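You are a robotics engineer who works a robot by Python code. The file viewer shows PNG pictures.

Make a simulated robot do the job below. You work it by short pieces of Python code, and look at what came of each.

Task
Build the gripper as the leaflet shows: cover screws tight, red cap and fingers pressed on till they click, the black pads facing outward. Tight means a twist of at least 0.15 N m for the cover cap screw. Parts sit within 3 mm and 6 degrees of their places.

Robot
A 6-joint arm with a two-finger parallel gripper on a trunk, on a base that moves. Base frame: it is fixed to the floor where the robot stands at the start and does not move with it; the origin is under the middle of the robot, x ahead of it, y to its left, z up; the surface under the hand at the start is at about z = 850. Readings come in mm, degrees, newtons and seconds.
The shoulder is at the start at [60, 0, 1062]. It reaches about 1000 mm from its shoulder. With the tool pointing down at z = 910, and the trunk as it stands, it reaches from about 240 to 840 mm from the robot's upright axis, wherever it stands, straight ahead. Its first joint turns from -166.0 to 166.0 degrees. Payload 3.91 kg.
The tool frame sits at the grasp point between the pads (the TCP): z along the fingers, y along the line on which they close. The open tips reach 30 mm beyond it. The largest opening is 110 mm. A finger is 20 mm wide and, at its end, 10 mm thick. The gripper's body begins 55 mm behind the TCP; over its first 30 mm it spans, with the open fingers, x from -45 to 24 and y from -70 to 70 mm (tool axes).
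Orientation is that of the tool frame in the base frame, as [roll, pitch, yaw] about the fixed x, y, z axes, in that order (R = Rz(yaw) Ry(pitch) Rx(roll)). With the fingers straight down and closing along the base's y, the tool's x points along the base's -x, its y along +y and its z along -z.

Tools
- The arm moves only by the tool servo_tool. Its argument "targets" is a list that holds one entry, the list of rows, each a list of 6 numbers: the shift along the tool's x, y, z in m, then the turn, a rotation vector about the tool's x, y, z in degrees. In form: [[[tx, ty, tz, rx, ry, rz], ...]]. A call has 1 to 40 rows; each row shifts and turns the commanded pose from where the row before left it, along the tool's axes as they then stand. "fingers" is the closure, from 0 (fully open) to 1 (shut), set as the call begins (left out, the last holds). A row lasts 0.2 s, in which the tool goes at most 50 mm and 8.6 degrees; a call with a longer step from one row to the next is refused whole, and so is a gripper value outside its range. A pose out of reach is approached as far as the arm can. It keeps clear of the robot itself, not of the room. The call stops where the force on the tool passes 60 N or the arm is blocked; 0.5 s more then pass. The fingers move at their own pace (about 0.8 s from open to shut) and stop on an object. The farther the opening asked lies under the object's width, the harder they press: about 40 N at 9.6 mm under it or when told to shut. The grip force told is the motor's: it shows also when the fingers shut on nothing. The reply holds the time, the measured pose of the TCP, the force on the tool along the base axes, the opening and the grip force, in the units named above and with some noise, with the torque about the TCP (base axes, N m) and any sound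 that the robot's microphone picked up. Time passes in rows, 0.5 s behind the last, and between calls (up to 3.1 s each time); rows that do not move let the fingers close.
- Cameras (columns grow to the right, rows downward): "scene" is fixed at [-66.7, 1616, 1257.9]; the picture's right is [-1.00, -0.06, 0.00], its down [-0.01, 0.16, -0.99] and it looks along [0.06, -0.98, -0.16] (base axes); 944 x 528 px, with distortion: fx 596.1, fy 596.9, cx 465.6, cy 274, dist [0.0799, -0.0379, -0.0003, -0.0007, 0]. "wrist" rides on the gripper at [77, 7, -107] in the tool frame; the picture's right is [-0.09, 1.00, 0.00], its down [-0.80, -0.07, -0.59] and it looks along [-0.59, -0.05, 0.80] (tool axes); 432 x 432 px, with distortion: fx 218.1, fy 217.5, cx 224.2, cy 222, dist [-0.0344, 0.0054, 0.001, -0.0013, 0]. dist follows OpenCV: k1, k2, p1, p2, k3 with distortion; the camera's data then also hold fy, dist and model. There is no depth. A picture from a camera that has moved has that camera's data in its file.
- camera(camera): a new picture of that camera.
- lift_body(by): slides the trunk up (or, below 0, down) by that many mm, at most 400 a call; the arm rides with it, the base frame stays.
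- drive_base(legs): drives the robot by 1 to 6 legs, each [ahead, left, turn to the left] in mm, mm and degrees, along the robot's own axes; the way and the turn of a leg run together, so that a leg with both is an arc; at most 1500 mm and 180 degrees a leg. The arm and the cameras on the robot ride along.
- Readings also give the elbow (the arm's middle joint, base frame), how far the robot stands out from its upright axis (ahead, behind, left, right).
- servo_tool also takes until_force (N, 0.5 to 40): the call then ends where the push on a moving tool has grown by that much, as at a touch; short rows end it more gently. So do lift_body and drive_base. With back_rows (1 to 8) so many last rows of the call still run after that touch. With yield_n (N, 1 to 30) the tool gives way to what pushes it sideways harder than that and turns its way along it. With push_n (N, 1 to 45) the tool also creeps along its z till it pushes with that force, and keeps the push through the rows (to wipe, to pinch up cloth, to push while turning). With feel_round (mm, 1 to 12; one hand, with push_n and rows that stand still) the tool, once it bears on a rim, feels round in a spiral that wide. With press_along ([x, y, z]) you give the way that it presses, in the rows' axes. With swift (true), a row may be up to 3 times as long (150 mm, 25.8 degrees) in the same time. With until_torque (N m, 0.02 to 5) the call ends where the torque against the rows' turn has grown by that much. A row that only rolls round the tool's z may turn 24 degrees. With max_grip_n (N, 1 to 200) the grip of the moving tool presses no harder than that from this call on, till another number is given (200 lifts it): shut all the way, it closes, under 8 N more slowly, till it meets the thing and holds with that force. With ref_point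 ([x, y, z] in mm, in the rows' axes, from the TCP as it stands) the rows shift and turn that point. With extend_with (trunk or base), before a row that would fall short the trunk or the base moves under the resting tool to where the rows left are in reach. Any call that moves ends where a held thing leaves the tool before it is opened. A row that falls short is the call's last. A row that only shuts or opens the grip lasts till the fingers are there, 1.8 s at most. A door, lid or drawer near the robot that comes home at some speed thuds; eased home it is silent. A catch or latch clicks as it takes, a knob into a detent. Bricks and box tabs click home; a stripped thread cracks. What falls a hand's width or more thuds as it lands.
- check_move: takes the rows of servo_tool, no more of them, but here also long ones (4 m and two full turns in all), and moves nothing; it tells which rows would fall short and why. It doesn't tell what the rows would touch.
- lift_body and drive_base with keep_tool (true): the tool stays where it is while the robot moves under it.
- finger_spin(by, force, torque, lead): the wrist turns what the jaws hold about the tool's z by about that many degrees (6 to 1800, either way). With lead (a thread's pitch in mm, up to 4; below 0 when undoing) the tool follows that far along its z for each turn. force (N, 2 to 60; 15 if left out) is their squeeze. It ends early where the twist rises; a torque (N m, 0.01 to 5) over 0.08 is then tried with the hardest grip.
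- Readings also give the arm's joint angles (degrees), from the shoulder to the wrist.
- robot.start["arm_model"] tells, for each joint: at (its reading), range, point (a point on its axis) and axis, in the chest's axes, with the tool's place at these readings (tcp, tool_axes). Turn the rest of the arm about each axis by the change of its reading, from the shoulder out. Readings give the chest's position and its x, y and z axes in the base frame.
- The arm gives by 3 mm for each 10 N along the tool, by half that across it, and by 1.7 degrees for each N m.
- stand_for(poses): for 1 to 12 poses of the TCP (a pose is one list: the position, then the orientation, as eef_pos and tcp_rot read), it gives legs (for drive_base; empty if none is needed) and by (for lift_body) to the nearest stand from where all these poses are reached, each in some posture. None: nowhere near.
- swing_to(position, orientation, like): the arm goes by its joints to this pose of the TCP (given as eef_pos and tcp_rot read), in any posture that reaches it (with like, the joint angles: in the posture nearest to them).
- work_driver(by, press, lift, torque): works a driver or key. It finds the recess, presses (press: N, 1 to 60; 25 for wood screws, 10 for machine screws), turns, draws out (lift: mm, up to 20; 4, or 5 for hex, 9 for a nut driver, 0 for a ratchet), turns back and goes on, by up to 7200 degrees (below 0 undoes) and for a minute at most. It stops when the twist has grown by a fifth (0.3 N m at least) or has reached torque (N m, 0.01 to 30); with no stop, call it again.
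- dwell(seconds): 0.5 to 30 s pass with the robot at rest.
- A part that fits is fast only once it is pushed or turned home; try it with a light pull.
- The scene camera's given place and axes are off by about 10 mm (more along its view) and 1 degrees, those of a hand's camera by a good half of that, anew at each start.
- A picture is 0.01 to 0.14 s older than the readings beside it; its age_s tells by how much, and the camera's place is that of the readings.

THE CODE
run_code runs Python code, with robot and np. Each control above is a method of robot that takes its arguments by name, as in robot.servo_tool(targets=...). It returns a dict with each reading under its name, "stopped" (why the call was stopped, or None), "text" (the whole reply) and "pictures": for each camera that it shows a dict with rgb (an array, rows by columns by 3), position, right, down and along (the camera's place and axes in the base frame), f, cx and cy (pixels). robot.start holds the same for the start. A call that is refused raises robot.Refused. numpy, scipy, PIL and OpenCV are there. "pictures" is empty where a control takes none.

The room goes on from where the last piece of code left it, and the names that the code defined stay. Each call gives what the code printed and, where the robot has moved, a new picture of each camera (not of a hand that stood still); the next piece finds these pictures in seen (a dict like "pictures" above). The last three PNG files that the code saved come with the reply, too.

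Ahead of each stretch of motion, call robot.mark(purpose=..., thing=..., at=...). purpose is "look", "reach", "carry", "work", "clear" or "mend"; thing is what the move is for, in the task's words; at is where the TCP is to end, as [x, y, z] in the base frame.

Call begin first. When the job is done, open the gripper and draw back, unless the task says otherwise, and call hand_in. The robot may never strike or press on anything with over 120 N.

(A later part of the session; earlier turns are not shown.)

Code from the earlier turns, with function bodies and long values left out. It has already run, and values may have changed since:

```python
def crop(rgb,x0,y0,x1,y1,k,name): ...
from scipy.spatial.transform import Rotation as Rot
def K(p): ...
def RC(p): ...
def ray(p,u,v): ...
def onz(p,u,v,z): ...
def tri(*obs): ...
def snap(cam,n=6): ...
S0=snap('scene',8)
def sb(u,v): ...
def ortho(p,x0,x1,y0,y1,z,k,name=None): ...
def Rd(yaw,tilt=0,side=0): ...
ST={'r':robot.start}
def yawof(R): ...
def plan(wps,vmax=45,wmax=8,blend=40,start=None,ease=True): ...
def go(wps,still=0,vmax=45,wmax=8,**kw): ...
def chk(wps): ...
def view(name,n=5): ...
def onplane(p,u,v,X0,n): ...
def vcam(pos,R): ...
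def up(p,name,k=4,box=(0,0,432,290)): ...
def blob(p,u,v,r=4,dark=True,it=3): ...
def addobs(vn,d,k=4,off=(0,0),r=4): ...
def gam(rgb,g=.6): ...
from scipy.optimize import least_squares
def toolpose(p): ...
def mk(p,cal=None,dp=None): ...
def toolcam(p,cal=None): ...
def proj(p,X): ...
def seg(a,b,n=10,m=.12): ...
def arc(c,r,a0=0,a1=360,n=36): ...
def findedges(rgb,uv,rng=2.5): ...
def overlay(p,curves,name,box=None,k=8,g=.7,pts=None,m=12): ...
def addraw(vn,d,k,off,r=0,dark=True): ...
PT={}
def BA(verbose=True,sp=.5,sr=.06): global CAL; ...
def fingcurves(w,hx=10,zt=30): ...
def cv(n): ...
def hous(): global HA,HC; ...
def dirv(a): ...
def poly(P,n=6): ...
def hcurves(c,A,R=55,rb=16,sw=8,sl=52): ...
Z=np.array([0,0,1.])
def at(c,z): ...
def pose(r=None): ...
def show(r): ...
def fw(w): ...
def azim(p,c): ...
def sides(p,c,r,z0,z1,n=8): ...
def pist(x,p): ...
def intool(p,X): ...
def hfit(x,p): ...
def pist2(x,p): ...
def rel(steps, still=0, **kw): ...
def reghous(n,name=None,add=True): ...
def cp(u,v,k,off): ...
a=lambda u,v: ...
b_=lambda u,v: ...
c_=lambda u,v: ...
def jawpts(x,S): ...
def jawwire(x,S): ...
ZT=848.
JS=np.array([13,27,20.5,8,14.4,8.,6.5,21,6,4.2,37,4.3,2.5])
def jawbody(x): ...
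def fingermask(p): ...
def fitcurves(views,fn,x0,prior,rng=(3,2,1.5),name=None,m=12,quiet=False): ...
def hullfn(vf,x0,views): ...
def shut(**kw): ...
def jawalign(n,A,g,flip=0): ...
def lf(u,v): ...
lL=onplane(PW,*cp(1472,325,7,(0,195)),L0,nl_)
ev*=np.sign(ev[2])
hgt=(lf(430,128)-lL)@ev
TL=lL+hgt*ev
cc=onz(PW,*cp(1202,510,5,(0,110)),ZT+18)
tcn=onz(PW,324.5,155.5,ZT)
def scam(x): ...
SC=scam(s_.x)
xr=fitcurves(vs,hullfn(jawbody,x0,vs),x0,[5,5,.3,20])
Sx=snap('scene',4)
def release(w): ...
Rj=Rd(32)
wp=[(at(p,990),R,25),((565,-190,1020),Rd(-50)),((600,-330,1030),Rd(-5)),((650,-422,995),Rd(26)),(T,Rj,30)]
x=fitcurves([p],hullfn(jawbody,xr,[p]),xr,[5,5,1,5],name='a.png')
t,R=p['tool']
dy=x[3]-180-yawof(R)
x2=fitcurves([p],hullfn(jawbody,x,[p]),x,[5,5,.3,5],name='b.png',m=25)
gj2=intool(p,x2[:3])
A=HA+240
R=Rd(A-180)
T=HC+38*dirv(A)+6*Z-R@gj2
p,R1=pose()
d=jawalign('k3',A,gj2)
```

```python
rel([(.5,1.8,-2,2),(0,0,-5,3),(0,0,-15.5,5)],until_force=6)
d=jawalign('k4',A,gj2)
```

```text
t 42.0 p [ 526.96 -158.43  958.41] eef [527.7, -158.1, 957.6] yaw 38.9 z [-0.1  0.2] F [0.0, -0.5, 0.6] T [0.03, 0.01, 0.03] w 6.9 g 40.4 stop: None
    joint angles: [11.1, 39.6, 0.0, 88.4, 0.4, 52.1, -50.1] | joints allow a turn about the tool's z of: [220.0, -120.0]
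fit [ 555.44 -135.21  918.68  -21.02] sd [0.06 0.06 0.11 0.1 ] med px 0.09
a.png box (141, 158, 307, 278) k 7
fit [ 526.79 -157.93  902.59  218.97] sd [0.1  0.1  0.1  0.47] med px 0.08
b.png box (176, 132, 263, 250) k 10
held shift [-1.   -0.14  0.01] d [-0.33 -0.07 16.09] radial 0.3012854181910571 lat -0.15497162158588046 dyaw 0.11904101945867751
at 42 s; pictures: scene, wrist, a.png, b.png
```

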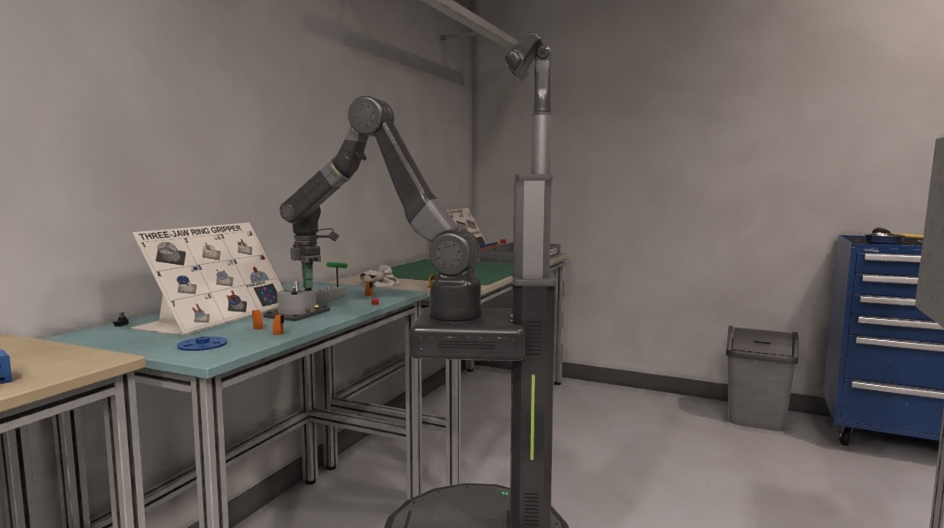

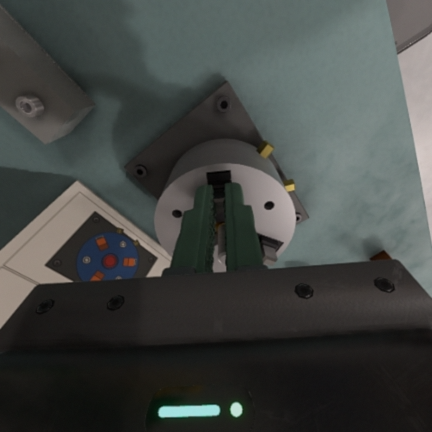

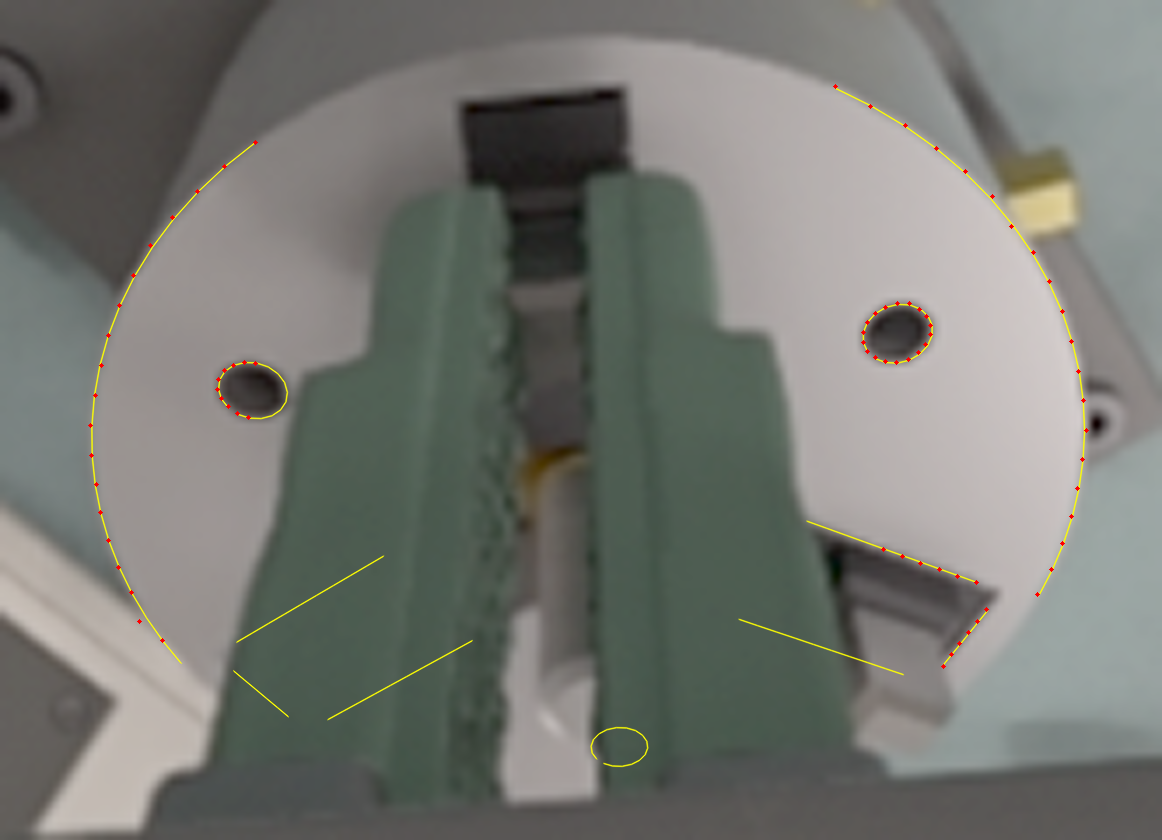

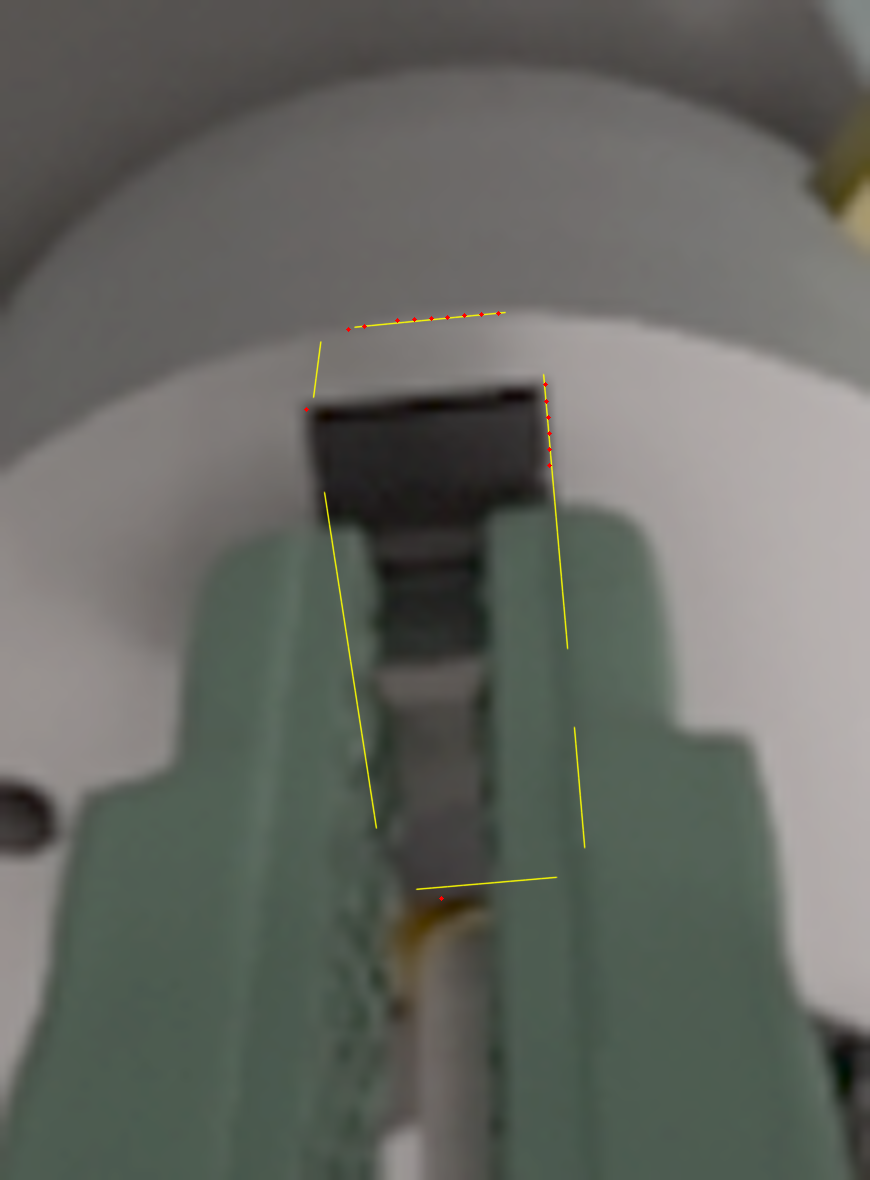

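```python
U,Vv=dirv(-21.1),dirv(68.9)
def uv_(X): return np.array([X@U,X@Vv,X[2]]).round(0)
SC['rgb']=S0['rgb']
for a0 in(250,265,280):
    x0=np.array([988,27,ZT,a0]);xl=fitcurves([SC],hullfn(jawbody,x0,[SC]),x0,[20,20,.3,30],rng=(2,1.5,1.5))
overlay(SC,jawwire(xl,JS),'a.png',box=(105,305,137,333),k=24,g=.5)
cs=[]
for u in(960,1000,1050,1100): cs.append(seg(u*U-2500*Vv,u*U+0*Vv,30,0))
cs.append(seg(385*U-400*Vv+ZT*Z,385*U+560*Vv+ZT*Z,20,0))
cs.append(poly([(-100,130,870),(200,130,870),(200,-130,870)]));cs.append(arc((0,0,250),280))
overlay(SC,cs,'b.png',box=(130,280,600,528),k=3,g=.5)
print('strut',uv_(onz(SC,*cp(797,608,5,(0,200)),ZT+2)),'base corner',uv_(onz(SC,*cp(652,640,5,(0,200)),ZT+1)),'TL',uv_(TL),'jaw',uv_(xl[:3]),[uv_(onz(SC,*sb(*q),ZT)) for q in[(0,333),(270,276)]])
print('front edge',[uv_(onz(cv('j3'),*q,ZT)) for q in[(51,30),(51,250)]])
```

```text
fit [990.85  22.82 848.   269.61] sd [1.11 1.62 0.3  1.7 ] med px 0.10
fit [991.14  22.52 848.   269.55] sd [1.15 1.66 0.3  1.71] med px 0.09
fit [991.48  22.02 848.01 269.18] sd [1.2  1.72 0.3  1.74] med px 0.10
a.png box (105, 305, 137, 333) k 24
b.png box (130, 280, 600, 528) k 3
strut [851. 316. 850.] base corner [860. 396. 849.] TL [ 814.  401. 1112.] jaw [917. 377. 848.] [array([959., 439., 848.]), array([948., 246., 848.])]
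front edge [array([389., 135., 848.]), array([ 386., -127.,  848.])]
at 42 s; pictures: a.png, b.png
```

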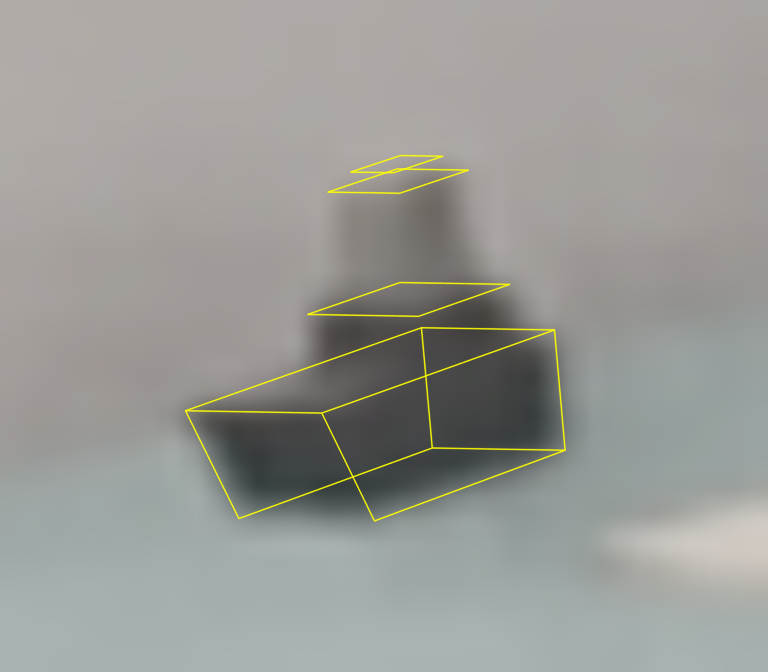

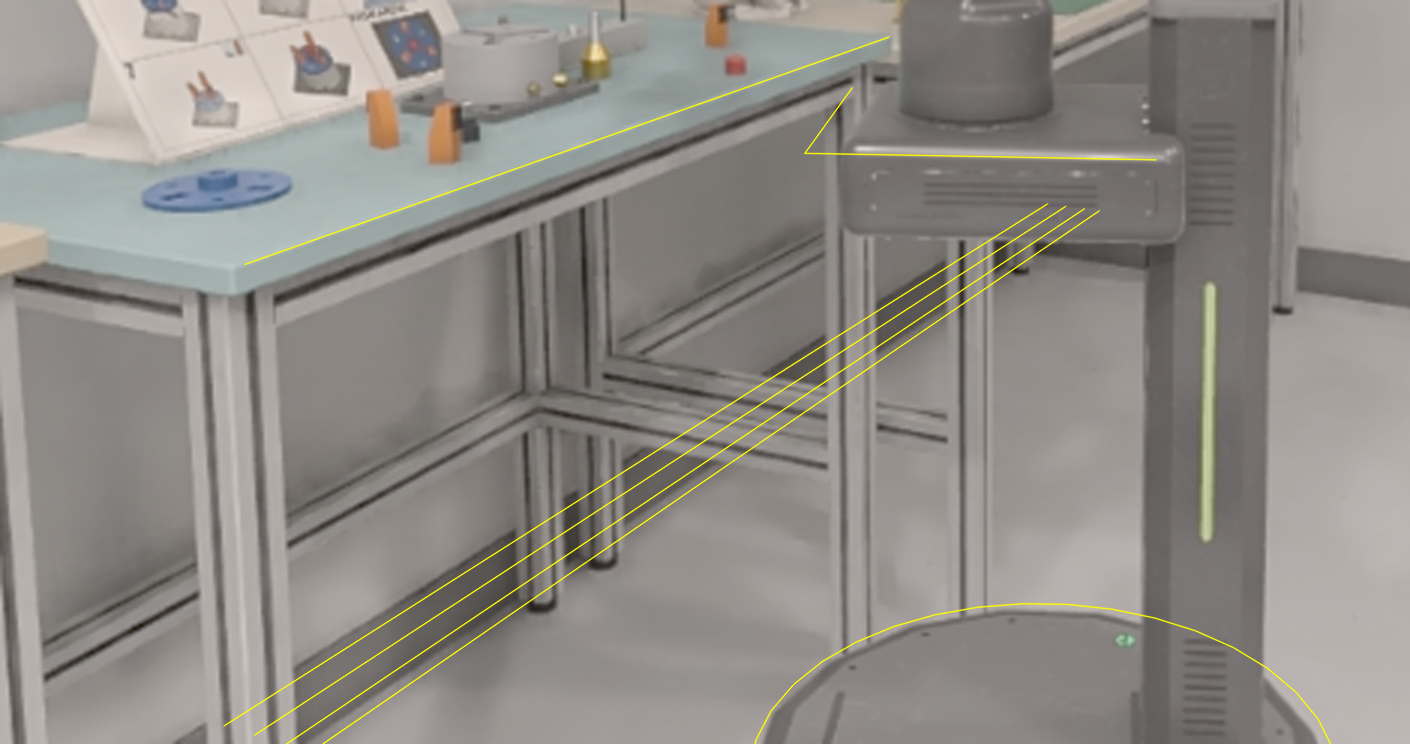

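```python
print('back edge leaf',[uv_(onz(cv('leaf'),419-u/4,259-v/4,ZT)) for u,v in[(1460,497),(1630,491)]])
print('back edge k1',[uv_(onz(cv('k1'),u,v,ZT)) for u,v in[(2,211),(108,273)]])
print('front-left corner',uv_(tcn),'leg foot',uv_(onz(SC,*cp(541,604,3,(130,280)),0)),'baseboard',uv_(onz(SC,*cp(480,621,3,(130,280)),0)),uv_(onz(SC,*cp(330,722,3,(130,280)),0)))
t,R=cv('j4')['tool']
def box(x0,x1,y0,y1,z0,z1):
    return [poly([(x0,y0,z),(x1,y0,z),(x1,y1,z),(x0,y1,z),(x0,y0,z)]) for z in(z0,z1)]+[poly([(x,y,z0),(x,y,z1)]) for x in(x0,x1) for y in(y0,y1)]
overlay(dict(SC,rgb=Sx['rgb']),[t+c@R.T for c in box(-24,24,-60,60,-55,-100)],'a.png',box=(255,225,335,300),k=12,g=.5)
crop(gam(S0['rgb'],.45),210,400,350,528,8,'b.png')
print(robot.stand_for(poses=[[991,37,898]+list(map(float,Rot.from_matrix(Rd(-90,30)).as_euler('xyz',degrees=True)))]))
```

```text
back edge leaf [array([ 963., -179.,  848.]), array([ 961., -270.,  848.])]
back edge k1 [array([ 967., -281.,  848.]), array([ 972., -156.,  848.])]
front-left corner [385. 567. 848.] leg foot [ 939. -390.    0.] baseboard [ 985. -320.    0.] [986. -57.   0.]
a.png box (255, 225, 335, 300) k 12
{'stopped': None, 'text': 'legs: [[375.0, 0.0, 0.0]]\nby: -200.0', 'legs': [[375.0, 0.0, 0.0]], 'by': -200.0, 'pictures': {}}
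at 42 s; pictures: scene, wrist, a.png, b.png
```

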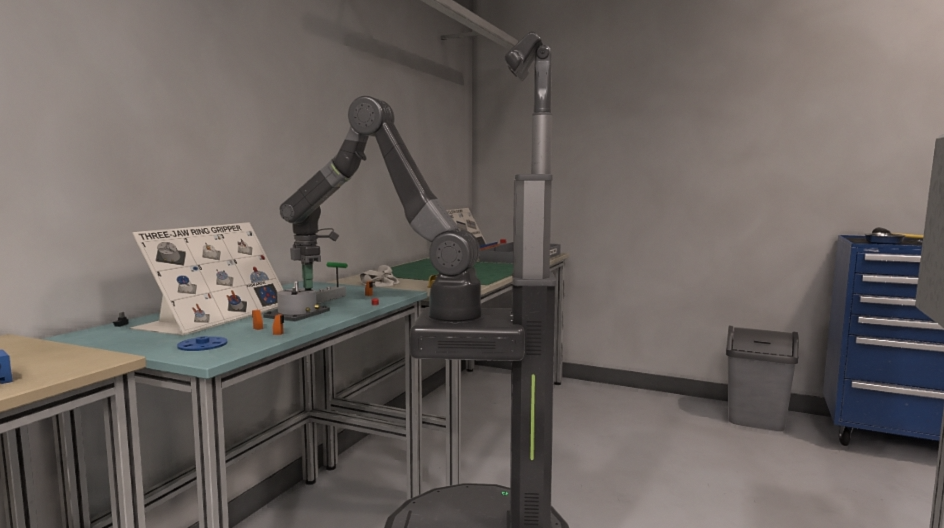

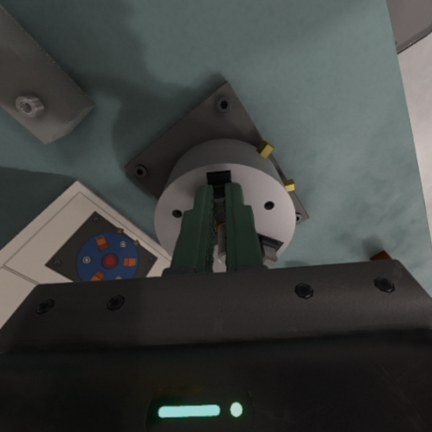

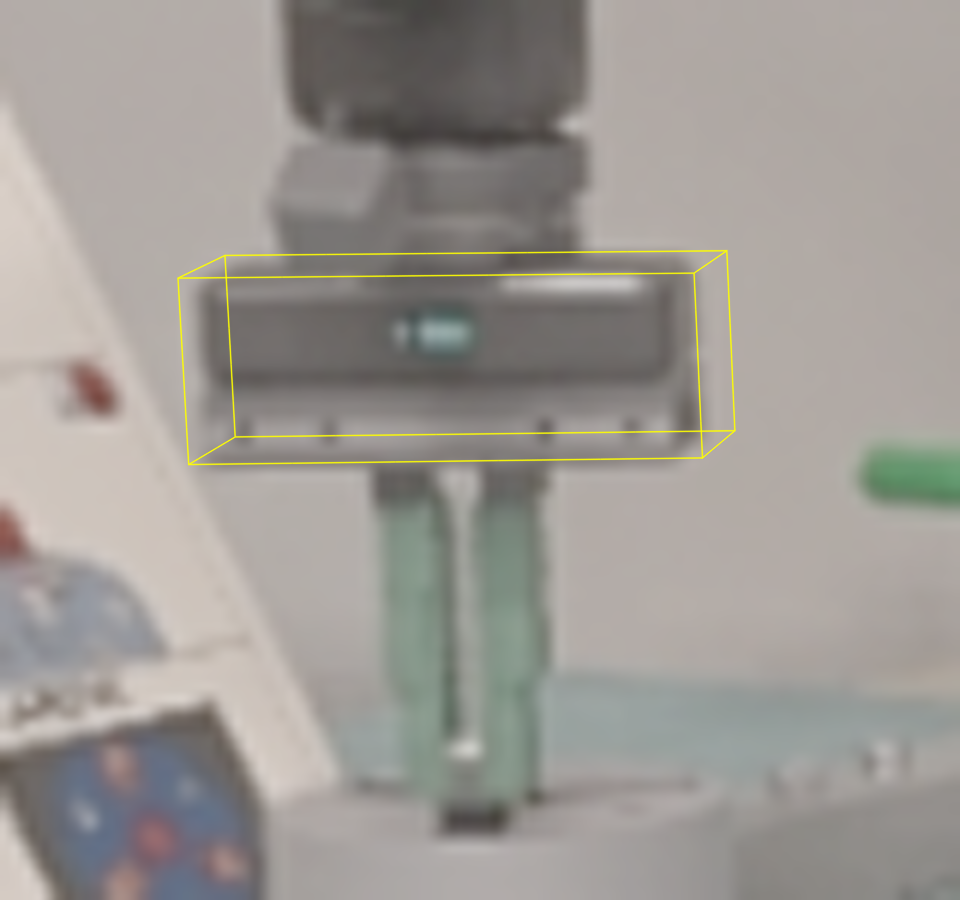

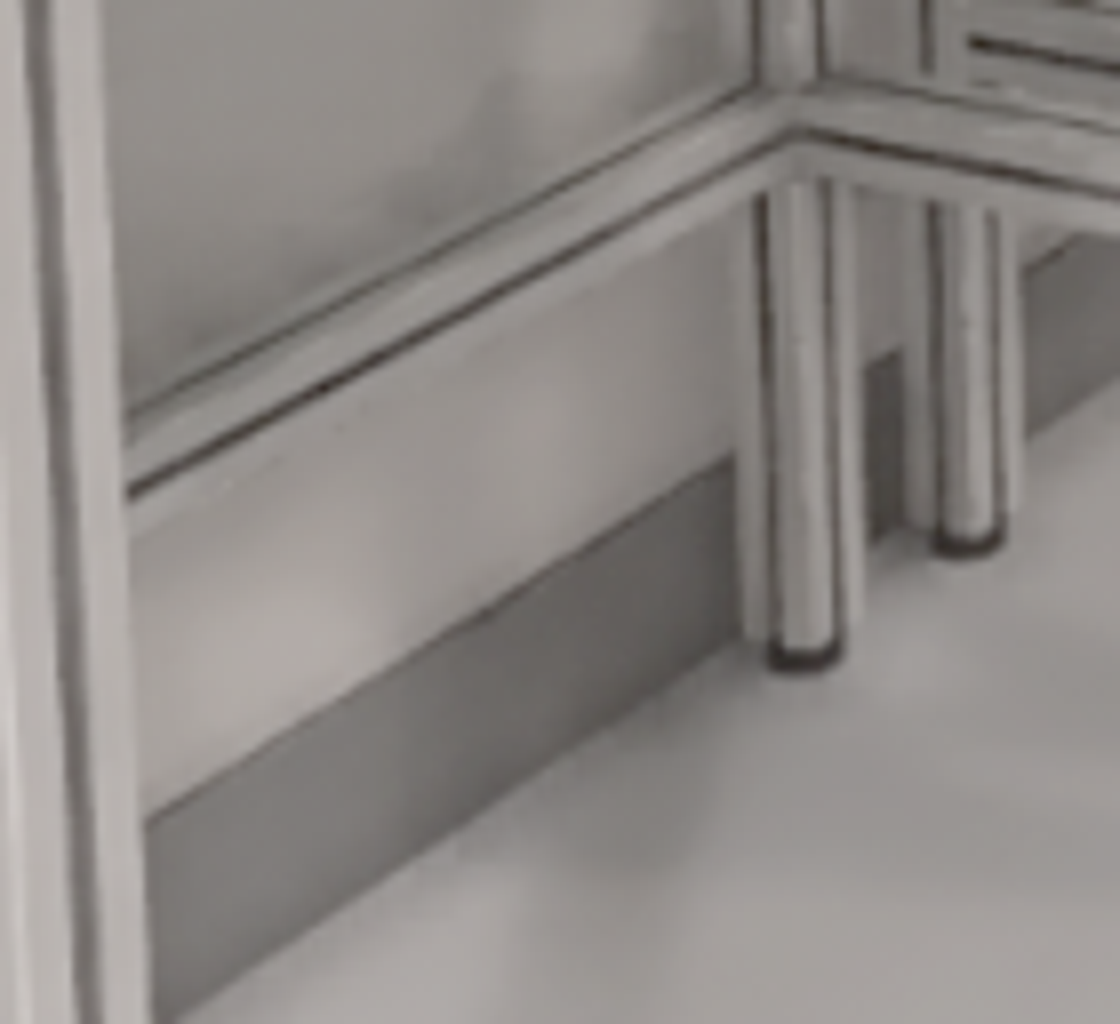

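```python
AM=robot.start['arm_model'];AX=np.array(AM['axis'],float);AP=np.array(AM['point'],float);Q0=np.array(AM['at']);JI=[0,1,3,4,5,6]
def fk(q,base=(0,0,0),cz=1062):
    R=Rot.from_euler('z',base[2],degrees=True).as_matrix();t=np.array([base[0],base[1],cz-2.3]);pts={};axs={}
    for i in JI:
        pts[i]=R@AP[i]+t;axs[i]=R@AX[i]
        Ri=Rot.from_rotvec(AX[i]*(q[i]-Q0[i]),degrees=True).as_matrix();t=t+R@(AP[i]-Ri@AP[i]);R=R@Ri
    return R@np.array(AM['tcp'])+t,R@np.array(AM['tool_axes']).T,pts,axs
def ik(p,R,q,base=(0,0,0),cz=1062):
    def full(x): z=np.zeros(7);z[JI]=x;return z
    def f(x):
        a,B,_,_=fk(full(x),base,cz);return np.r_[a-p,Rot.from_matrix(R.T@B).as_rotvec(degrees=True)*5]
    rg=np.array(AM['range'])[JI];s=least_squares(f,np.clip(np.array(q)[JI],rg[:,0]+.1,rg[:,1]-.1),bounds=(rg[:,0],rg[:,1]));return full(s.x),np.linalg.norm(s.fun)
LP=np.array([PT['lR']+a*(lL-PT['lR'])+b*hgt*ev for a in np.linspace(0,1,60) for b in np.linspace(0,1,45)])
def dseg(P,a,b):
    d=b-a;s=np.clip((P-a)@d/(d@d),0,1);return np.linalg.norm(P-a-s[:,None]*d,axis=1).min()
def clear(q,base=(0,0,0),cz=1062):
    t,R,pts,axs=fk(q,base,cz);w=pts[5];side=axs[5];back=-axs[4]
    loc=(LP-t)@R;dd=np.maximum(np.maximum(np.array([-45,-57,-105])-loc,loc-np.array([24,57,-55])),0)
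    caps=dict(fing=(t+R@[0,0,25],t-50*R[:,2],30),neck=(t-100*R[:,2],w,42),fore=(w+65*side,w+65*side+200*back,45),mid=(w,w+330*back,45),cam=(t+R@[40,7,-120],t+R@[85,7,-120],22))
    out={k:dseg(LP,a,b)-r for k,(a,b,r) in caps.items()};out['body']=np.linalg.norm(dd,axis=1).min()
    um=max([max(a@U,b@U)+r for a,b,r in caps.values()]+[(t+R@[x,y,z])@U for x in(-45,24) for y in(-57,57) for z in(-55,-105)])
    return {k:int(v) for k,v in out.items()},int(um)
qn=np.array(ST['r']['joint angles']);print(fk(qn)[0])
J=np.array([991,22,ZT+31.])
for bu,bv in[(90,300),(120,300),(120,380)]:
  b=bu*U+bv*Vv;base=(b[0],b[1],0)
  for tl in(20,25,30):
    R=Rd(-90,tl);T=J-R@[0,0,24];q,e=ik(T,R,[0,60,0,40,-30,80,80],base);print(bu,bv,b[:2],tl,q.round(0),round(e,1),clear(q,base))
```

```text
[ 525.75 -157.27  956.86]
90 300 [191.96 247.49] 20 [  7.  77.   0.  26. -21.  75.  89.] 0.0 ({'fing': 132, 'neck': 48, 'fore': 42, 'mid': -15, 'cam': 115, 'body': 83}, 975)
90 300 [191.96 247.49] 25 [  5.  77.   0.  29. -26.  73.  92.] 0.0 ({'fing': 132, 'neck': 56, 'fore': 54, 'mid': 0, 'cam': 120, 'body': 84}, 972)
90 300 [191.96 247.49] 30 [  4.  77.   0.  31. -32.  72.  96.] 0.0 ({'fing': 132, 'neck': 66, 'fore': 65, 'mid': 15, 'cam': 126, 'body': 83}, 969)
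120 300 [219.95 236.69] 20 [  6.  72.   0.  38. -21.  69.  92.] 0.0 ({'fing': 132, 'neck': 48, 'fore': 41, 'mid': -14, 'cam': 115, 'body': 83}, 975)
120 300 [219.95 236.69] 25 [  5.  72.   0.  40. -27.  68.  96.] 0.0 ({'fing': 132, 'neck': 56, 'fore': 54, 'mid': 0, 'cam': 120, 'body': 84}, 972)
120 300 [219.95 236.69] 30 [  4.  72.   0.  42. -33.  67. 100.] 0.0 ({'fing': 132, 'neck': 66, 'fore': 65, 'mid': 15, 'cam': 126, 'body': 83}, 969)
120 380 [248.75 311.32] 20 [ 12.  70.   0.  42. -22.  65.  86.] 0.0 ({'fing': 132, 'neck': 48, 'fore': 52, 'mid': -5, 'cam': 115, 'body': 83}, 975)
120 380 [248.75 311.32] 25 [ 11.  70.   0.  44. -28.  63.  91.] 0.0 ({'fing': 132, 'neck': 56, 'fore': 64, 'mid': 9, 'cam': 120, 'body': 84}, 972)
120 380 [248.75 311.32] 30 [ 10.  70.   0.  47. -34.  62.  96.] 0.0 ({'fing': 132, 'neck': 66, 'fore': 75, 'mid': 24, 'cam': 126, 'body': 83}, 969)
at 42 s; pictures: none, as the robot has not moved
```

```python
def simpath(start,wps,q,base):
    rows=plan(wps,start=start);p,R=start;worst={};um=0;Qs=[]
    for r_ in rows:
        p=p+R@np.array(r_[:3])*1000;R=R@Rot.from_rotvec(r_[3:],degrees=True).as_matrix()
        q,e=ik(p,R,q,base);c,u=clear(q,base);um=max(um,u);Qs.append(q)
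        if e>1: print('unreach',p,e)
        for k in c: worst[k]=min(worst.get(k,999),c[k])
    Qs=np.array(Qs);print(len(rows),'rows',worst,'umax',um,'\n qmin',Qs.min(0).round(0),'qmax',Qs.max(0).round(0),'maxstep',abs(np.diff(Qs,axis=0)).max().round(1));return q
b=100*U+320*Vv;base=(b[0],b[1],0);print(b)
TLT=35
Rg=Rd(-90.5,TLT);tip=np.array([991,22,ZT+29.5])+3*dirv(-90.5);Tg=tip-Rg@[0,0,30];Tp=Tg+np.array([-12,45,40])
q,e=ik(np.array([520,-150,1010.]),Rd(25),qn);print(clear(q,base),clear(q,(b[0]/2,b[1]/2,0)))
st=(np.array([520+b[0],-150+b[1],1010]),Rd(25))
wpL=[((800,200,1020),Rd(-20,8)),((910,205,1000),Rd(-65,24)),((968,130,965),Rd(-88,34)),(Tp,Rg,30)]
q1=simpath(st,wpL,q,base);q2=simpath((Tp,Rg),[(Tg,Rg)],q1,base);print(Tp,Tg)
Ri=Rd(HA,TLT);Ti=HC+41*dirv(HA)+(29.5+6)*Z-Ri@[0,0,30];print(Ti)
wpB=[(Tg+[0,5,20],Rg,20),((968,130,965),Rd(-88,35)),((880,190,1010),Rd(-60,35)),((740,130,1025),Rd(-35,35)),((625,-70,1025),Ri),(Ti+[4,5,32],Ri,30),(Ti,Ri,15)]
q3=simpath((Tg,Rg),wpB,q2,base)
```

```text
[208.49 262.55   0.  ]
({'fing': 58, 'neck': 109, 'fore': 170, 'mid': 159, 'cam': 168, 'body': 66}, 711) ({'fing': 107, 'neck': 158, 'fore': 216, 'mid': 207, 'cam': 217, 'body': 115}, 661)
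19 rows {'fing': 47, 'neck': 77, 'fore': 121, 'mid': 76, 'cam': 128, 'body': 47} umax 939 
 qmin [ -7.  34.   0.  43. -37.  51. -33.] qmax [ 10.  69.   0.  87.   0.  71. 104.] maxstep 10.9
3 rows {'fing': 104, 'neck': 77, 'fore': 78, 'mid': 32, 'cam': 127, 'body': 50} umax 966 
 qmin [  2.  71.   0.  38. -38.  69. 101.] qmax [  4.  75.   0.  42. -37.  71. 103.] maxstep 3.3
[979.12  81.21 942.07] [991.12  36.21 902.07]
[ 578.21 -143.8   977.88]
23 rows {'fing': 18, 'neck': 74, 'fore': 80, 'mid': 34, 'cam': 126, 'body': 45} umax 966 
 qmin [ -8.  23.   0.  38. -67.   7. -69.] qmax [ 55.  75.   0. 118.  44.  71. 104.] maxstep 48.0
at 42 s; pictures: none, as the robot has not moved
```

```python
print(q3.round(0))
for wpB in ([(Tg+[0,5,20],Rg,20),((968,130,965),Rd(-88,35)),((870,190,1010),Rd(-60,25)),((710,120,1030),Rd(-30,18)),((615,-60,1030),Rd(HA,26)),(Ti+[4,5,32],Ri,30),(Ti,Ri,15)],):
    q3=simpath((Tg,Rg),wpB,q2,base);print(q3.round(0))
```

```text
[ 55.  33.   0.  96.  44.  27. -69.]
23 rows {'fing': 25, 'neck': 74, 'fore': 80, 'mid': 34, 'cam': 126, 'body': 39} umax 966 
 qmin [ -6.  23.   0.  38. -38.  27. -69.] qmax [ 55.  75.   0. 105.  44.  71. 104.] maxstep 16.3
[ 55.  33.   0.  96.  44.  27. -69.]
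at 42 s; pictures: none, as the robot has not moved
```

```python
robot.mark(purpose='clear',thing='second jaw',at=[520,-150,1010])
release(32)
p,R=pose();go([(at(p,985),R,25),((520,-150,1010),Rd(25))])
robot.mark(purpose='reach',thing='third jaw',at=[float(v) for v in Tg])
r=show(robot.drive_base(legs=[[208,262,0]]));print(r['robot x, y, heading'],r['chest position'],r['chest axes'])
```

```text
t 44.2 p [ 519.33 -148.52 1009.76] eef [519.2, -148.0, 1009.6] yaw 25.1 z [-0.1 -0.2] F [-0.3, -1.1, -1.2] T [0.0, 0.03, 0.0] w 32.3 g 0.0 stop: None
    joint angles: [9.9, 33.7, 0.0, 88.0, -0.1, 58.3, -35.0] | joints allow a turn about the tool's z of: [200.0, -130.0]
t 46.7 p [ 729.03  115.47 1008.51] eef [730.6, 116.5, 1008.5] yaw 24.7 z [-0.2 -0.2] F [-0.1, -0.5, -0.3] T [-0.01, 0.02, -0.02] w 32.3 g 0.1 stop: None
    joint angles: [10.0, 33.7, 0.0, 88.0, -0.1, 58.3, -35.1]
[212.8, 266.7, -0.5] [212.9, 267.0, 1061.9] [[1.0, -0.0065, -0.0012], [0.0065, 1.0, 0.0003], [0.0012, -0.0003, 1.0]]
at 47 s; pictures: scene, wrist
```

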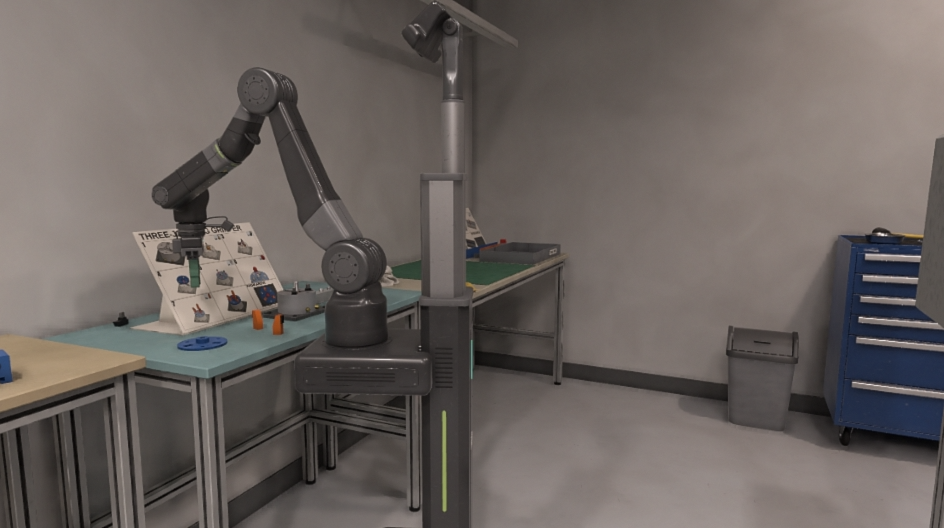

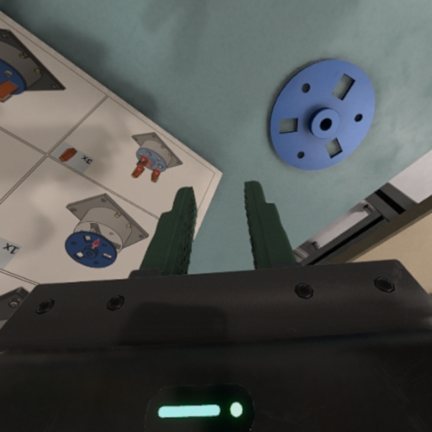

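```python
view('c0');p=cv('c0');print(onz(p,222.3,172.5,854.3),lL,onz(p,325.7,124.3,866),cc)
base=(212.8,266.8,-.4)
Tp=np.array([972,105,955.])
wpL=[((800,205,1020),Rd(-20,8)),((905,205,1000),Rd(-65,24)),((960,140,975),Rd(-87,34)),(Tp,Rg,30)]
q1=simpath(pose(),wpL,np.array(ST['r']['joint angles']),base);chk(wpL+[(Tg,Rg)])
```

```text
[762.79 128.87 854.3 ] [762.64 129.26 854.26] [671.46 211.38 866.  ] [671.26 211.22 866.  ]
19 rows {'fing': 49, 'neck': 79, 'fore': 144, 'mid': 100, 'cam': 136, 'body': 47} umax 924 
 qmin [ -7.  34.   0.  47. -37.  51. -33.] qmax [  9.  67.   0.  88.  -0.  72. 105.] maxstep 10.5
every row is in reach
at 47 s; pictures: scene, wrist
```

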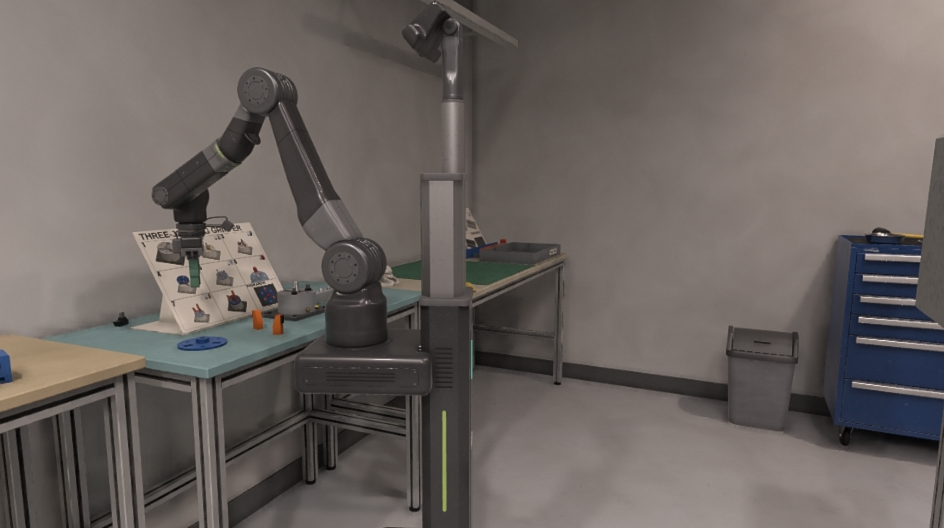

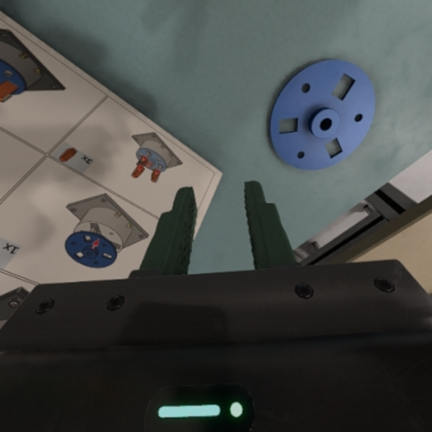

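```python
go(wpL,still=2)
view('l1');p=cv('l1');overlay(p,jawwire(xl,JS),'a.png',g=.5,m=30)
Sx=snap('scene',4);crop(gam(Sx['rgb'],.7),40,150,280,360,5,'b.png')
```

```text
t 51.1 p [972.51 107.   957.09] eef [973.5, 109.0, 957.6] yaw -90.3 z [ -0.2 -32.7] F [-0.2, 1.2, 0.1] T [0.0, 0.0, 0.02] w 32.3 g 0.1 stop: None
    mean force: [-0.16, -0.03, 0.38] | joint angles: [-1.2, 66.2, 0.0, 47.3, -37.2, 71.4, 104.9] | joints allow a turn about the tool's z of: [60.0, -270.0]
a.png box (201, 107, 278, 213) k 11
at 51 s; pictures: scene, wrist, a.png, b.png
```

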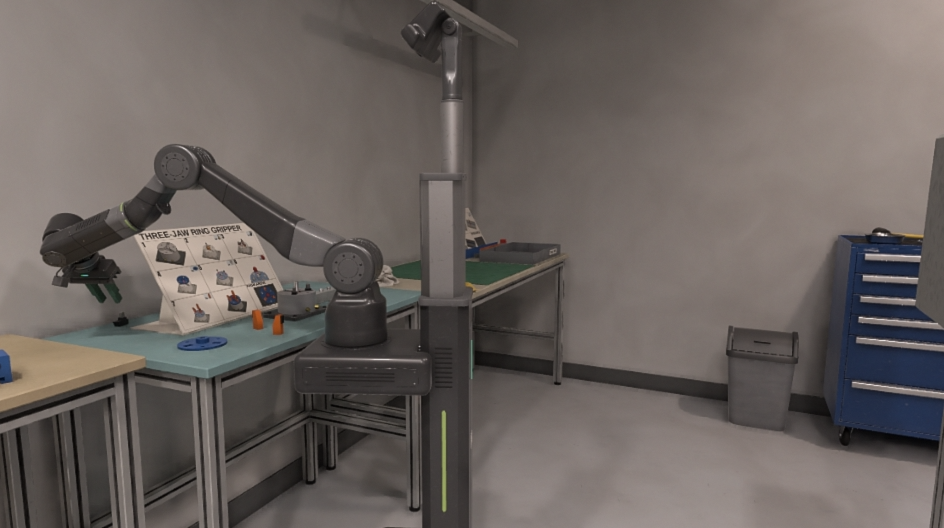

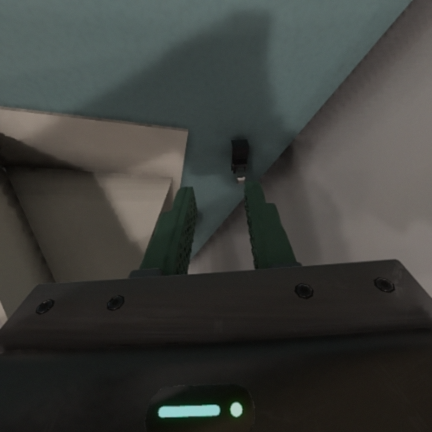

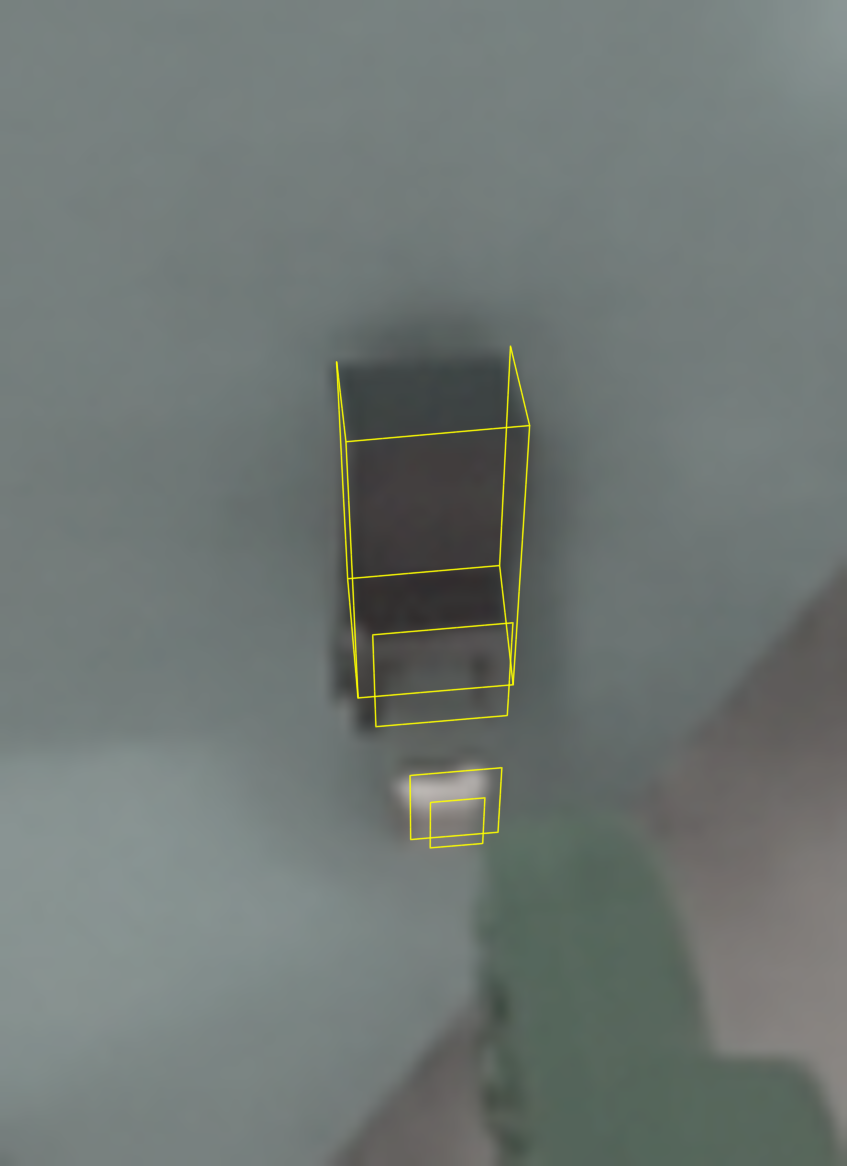

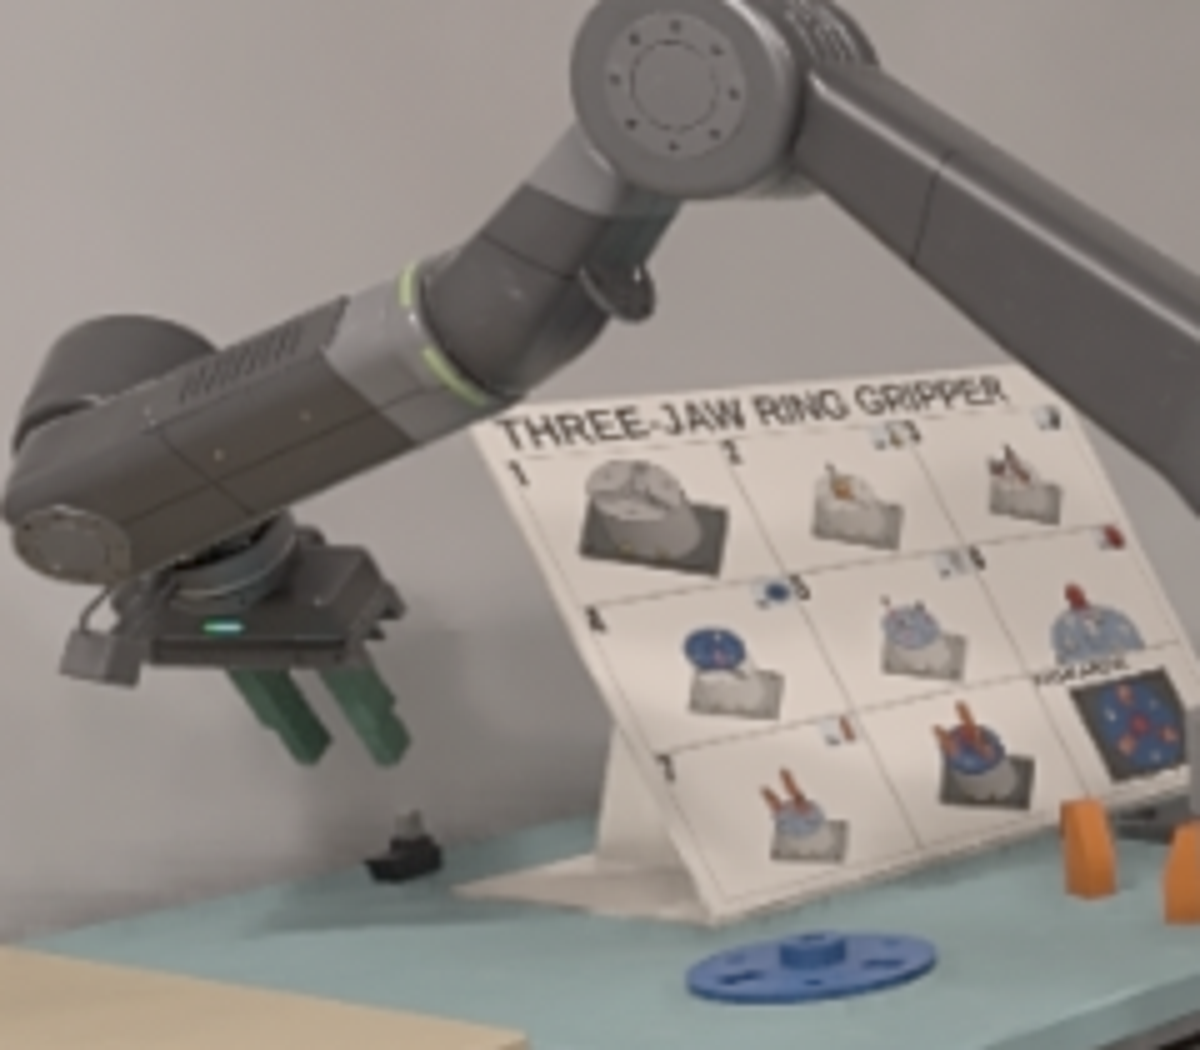

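```python
def tenon(x):
    f=jawpts(x,JS);return [seg(f(-6,-4,35),f(-6,4,35),5)]
hf_=hullfn(jawbody,xl,[p]);x=fitcurves([p],lambda x,p:hf_(x,p)+tenon(x),xl,[5,5,.5,6],name='a.png',rng=(2,1.5,1.5))
Rg=Rd(x[3]-360,TLT);tip=at(x,ZT+29.5)+3*dirv(x[3]);Tg=tip-Rg@[0,0,30];print(Tg,clear(ik(Tg,Rg,q1,base)[0],base))
go([(Tg+[-3,15,12],Rg,25)])
go([(Tg,Rg,8)],still=1,until_force=8)
view('l2');p=cv('l2');hf_=hullfn(jawbody,x,[p]);x2=fitcurves([p],lambda x,p:hf_(x,p)+tenon(x),x,[5,5,2,6],name='b.png',m=25)
t,R=p['tool'];tp=t+R@[0,0,30]-x2[:3];print('tip in jaw frame',tp@dirv(x2[3]),tp@dirv(x2[3]+90),tp[2])
overlay(p,jawwire(x2,JS),'c.png',g=.5,m=30)
```

```text
fit [991.    20.51 847.5  267.36] sd [0.14 0.82 0.63 0.53] med px 0.20
a.png box (219, 126, 260, 189) k 14
[991.65  34.7  902.07] ({'fing': 133, 'neck': 81, 'fore': 78, 'mid': 32, 'cam': 135, 'body': 81}, 968)
t 52.6 p [987.65  47.06 911.23] eef [988.2, 47.0, 912.2] yaw -92.6 z [ -1.6 -33. ] F [-0.1, -0.3, -0.8] T [0.01, 0.03, -0.01] w 32.3 g 0.0 stop: None
    joint angles: [3.5, 73.6, 0.0, 39.5, -37.7, 70.5, 102.9] | joints allow a turn about the tool's z of: [70.0, -270.0]
t 53.8 p [992.46  35.53 903.59] eef [991.5, 36.0, 905.1] yaw -92.6 z [ -1.5 -33. ] F [-0.5, -0.6, -0.5] T [-0.03, 0.01, -0.01] w 32.3 g 0.0 stop: None
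    joint angles: [4.4, 75.0, 0.0, 37.7, -37.7, 70.3, 102.0] | joints allow a turn about the tool's z of: [70.0, -270.0]
fit [990.5   22.32 848.92 266.81] sd [0.09 0.55 0.46 0.23] med px 0.17
b.png box (172, 108, 253, 222) k 10
tip in jaw frame 3.9980832196875933 1.3915386400711494 30.169116840356082
c.png box (166, 103, 258, 236) k 9
at 54 s; pictures: scene, wrist, a.png, b.png, c.png
```

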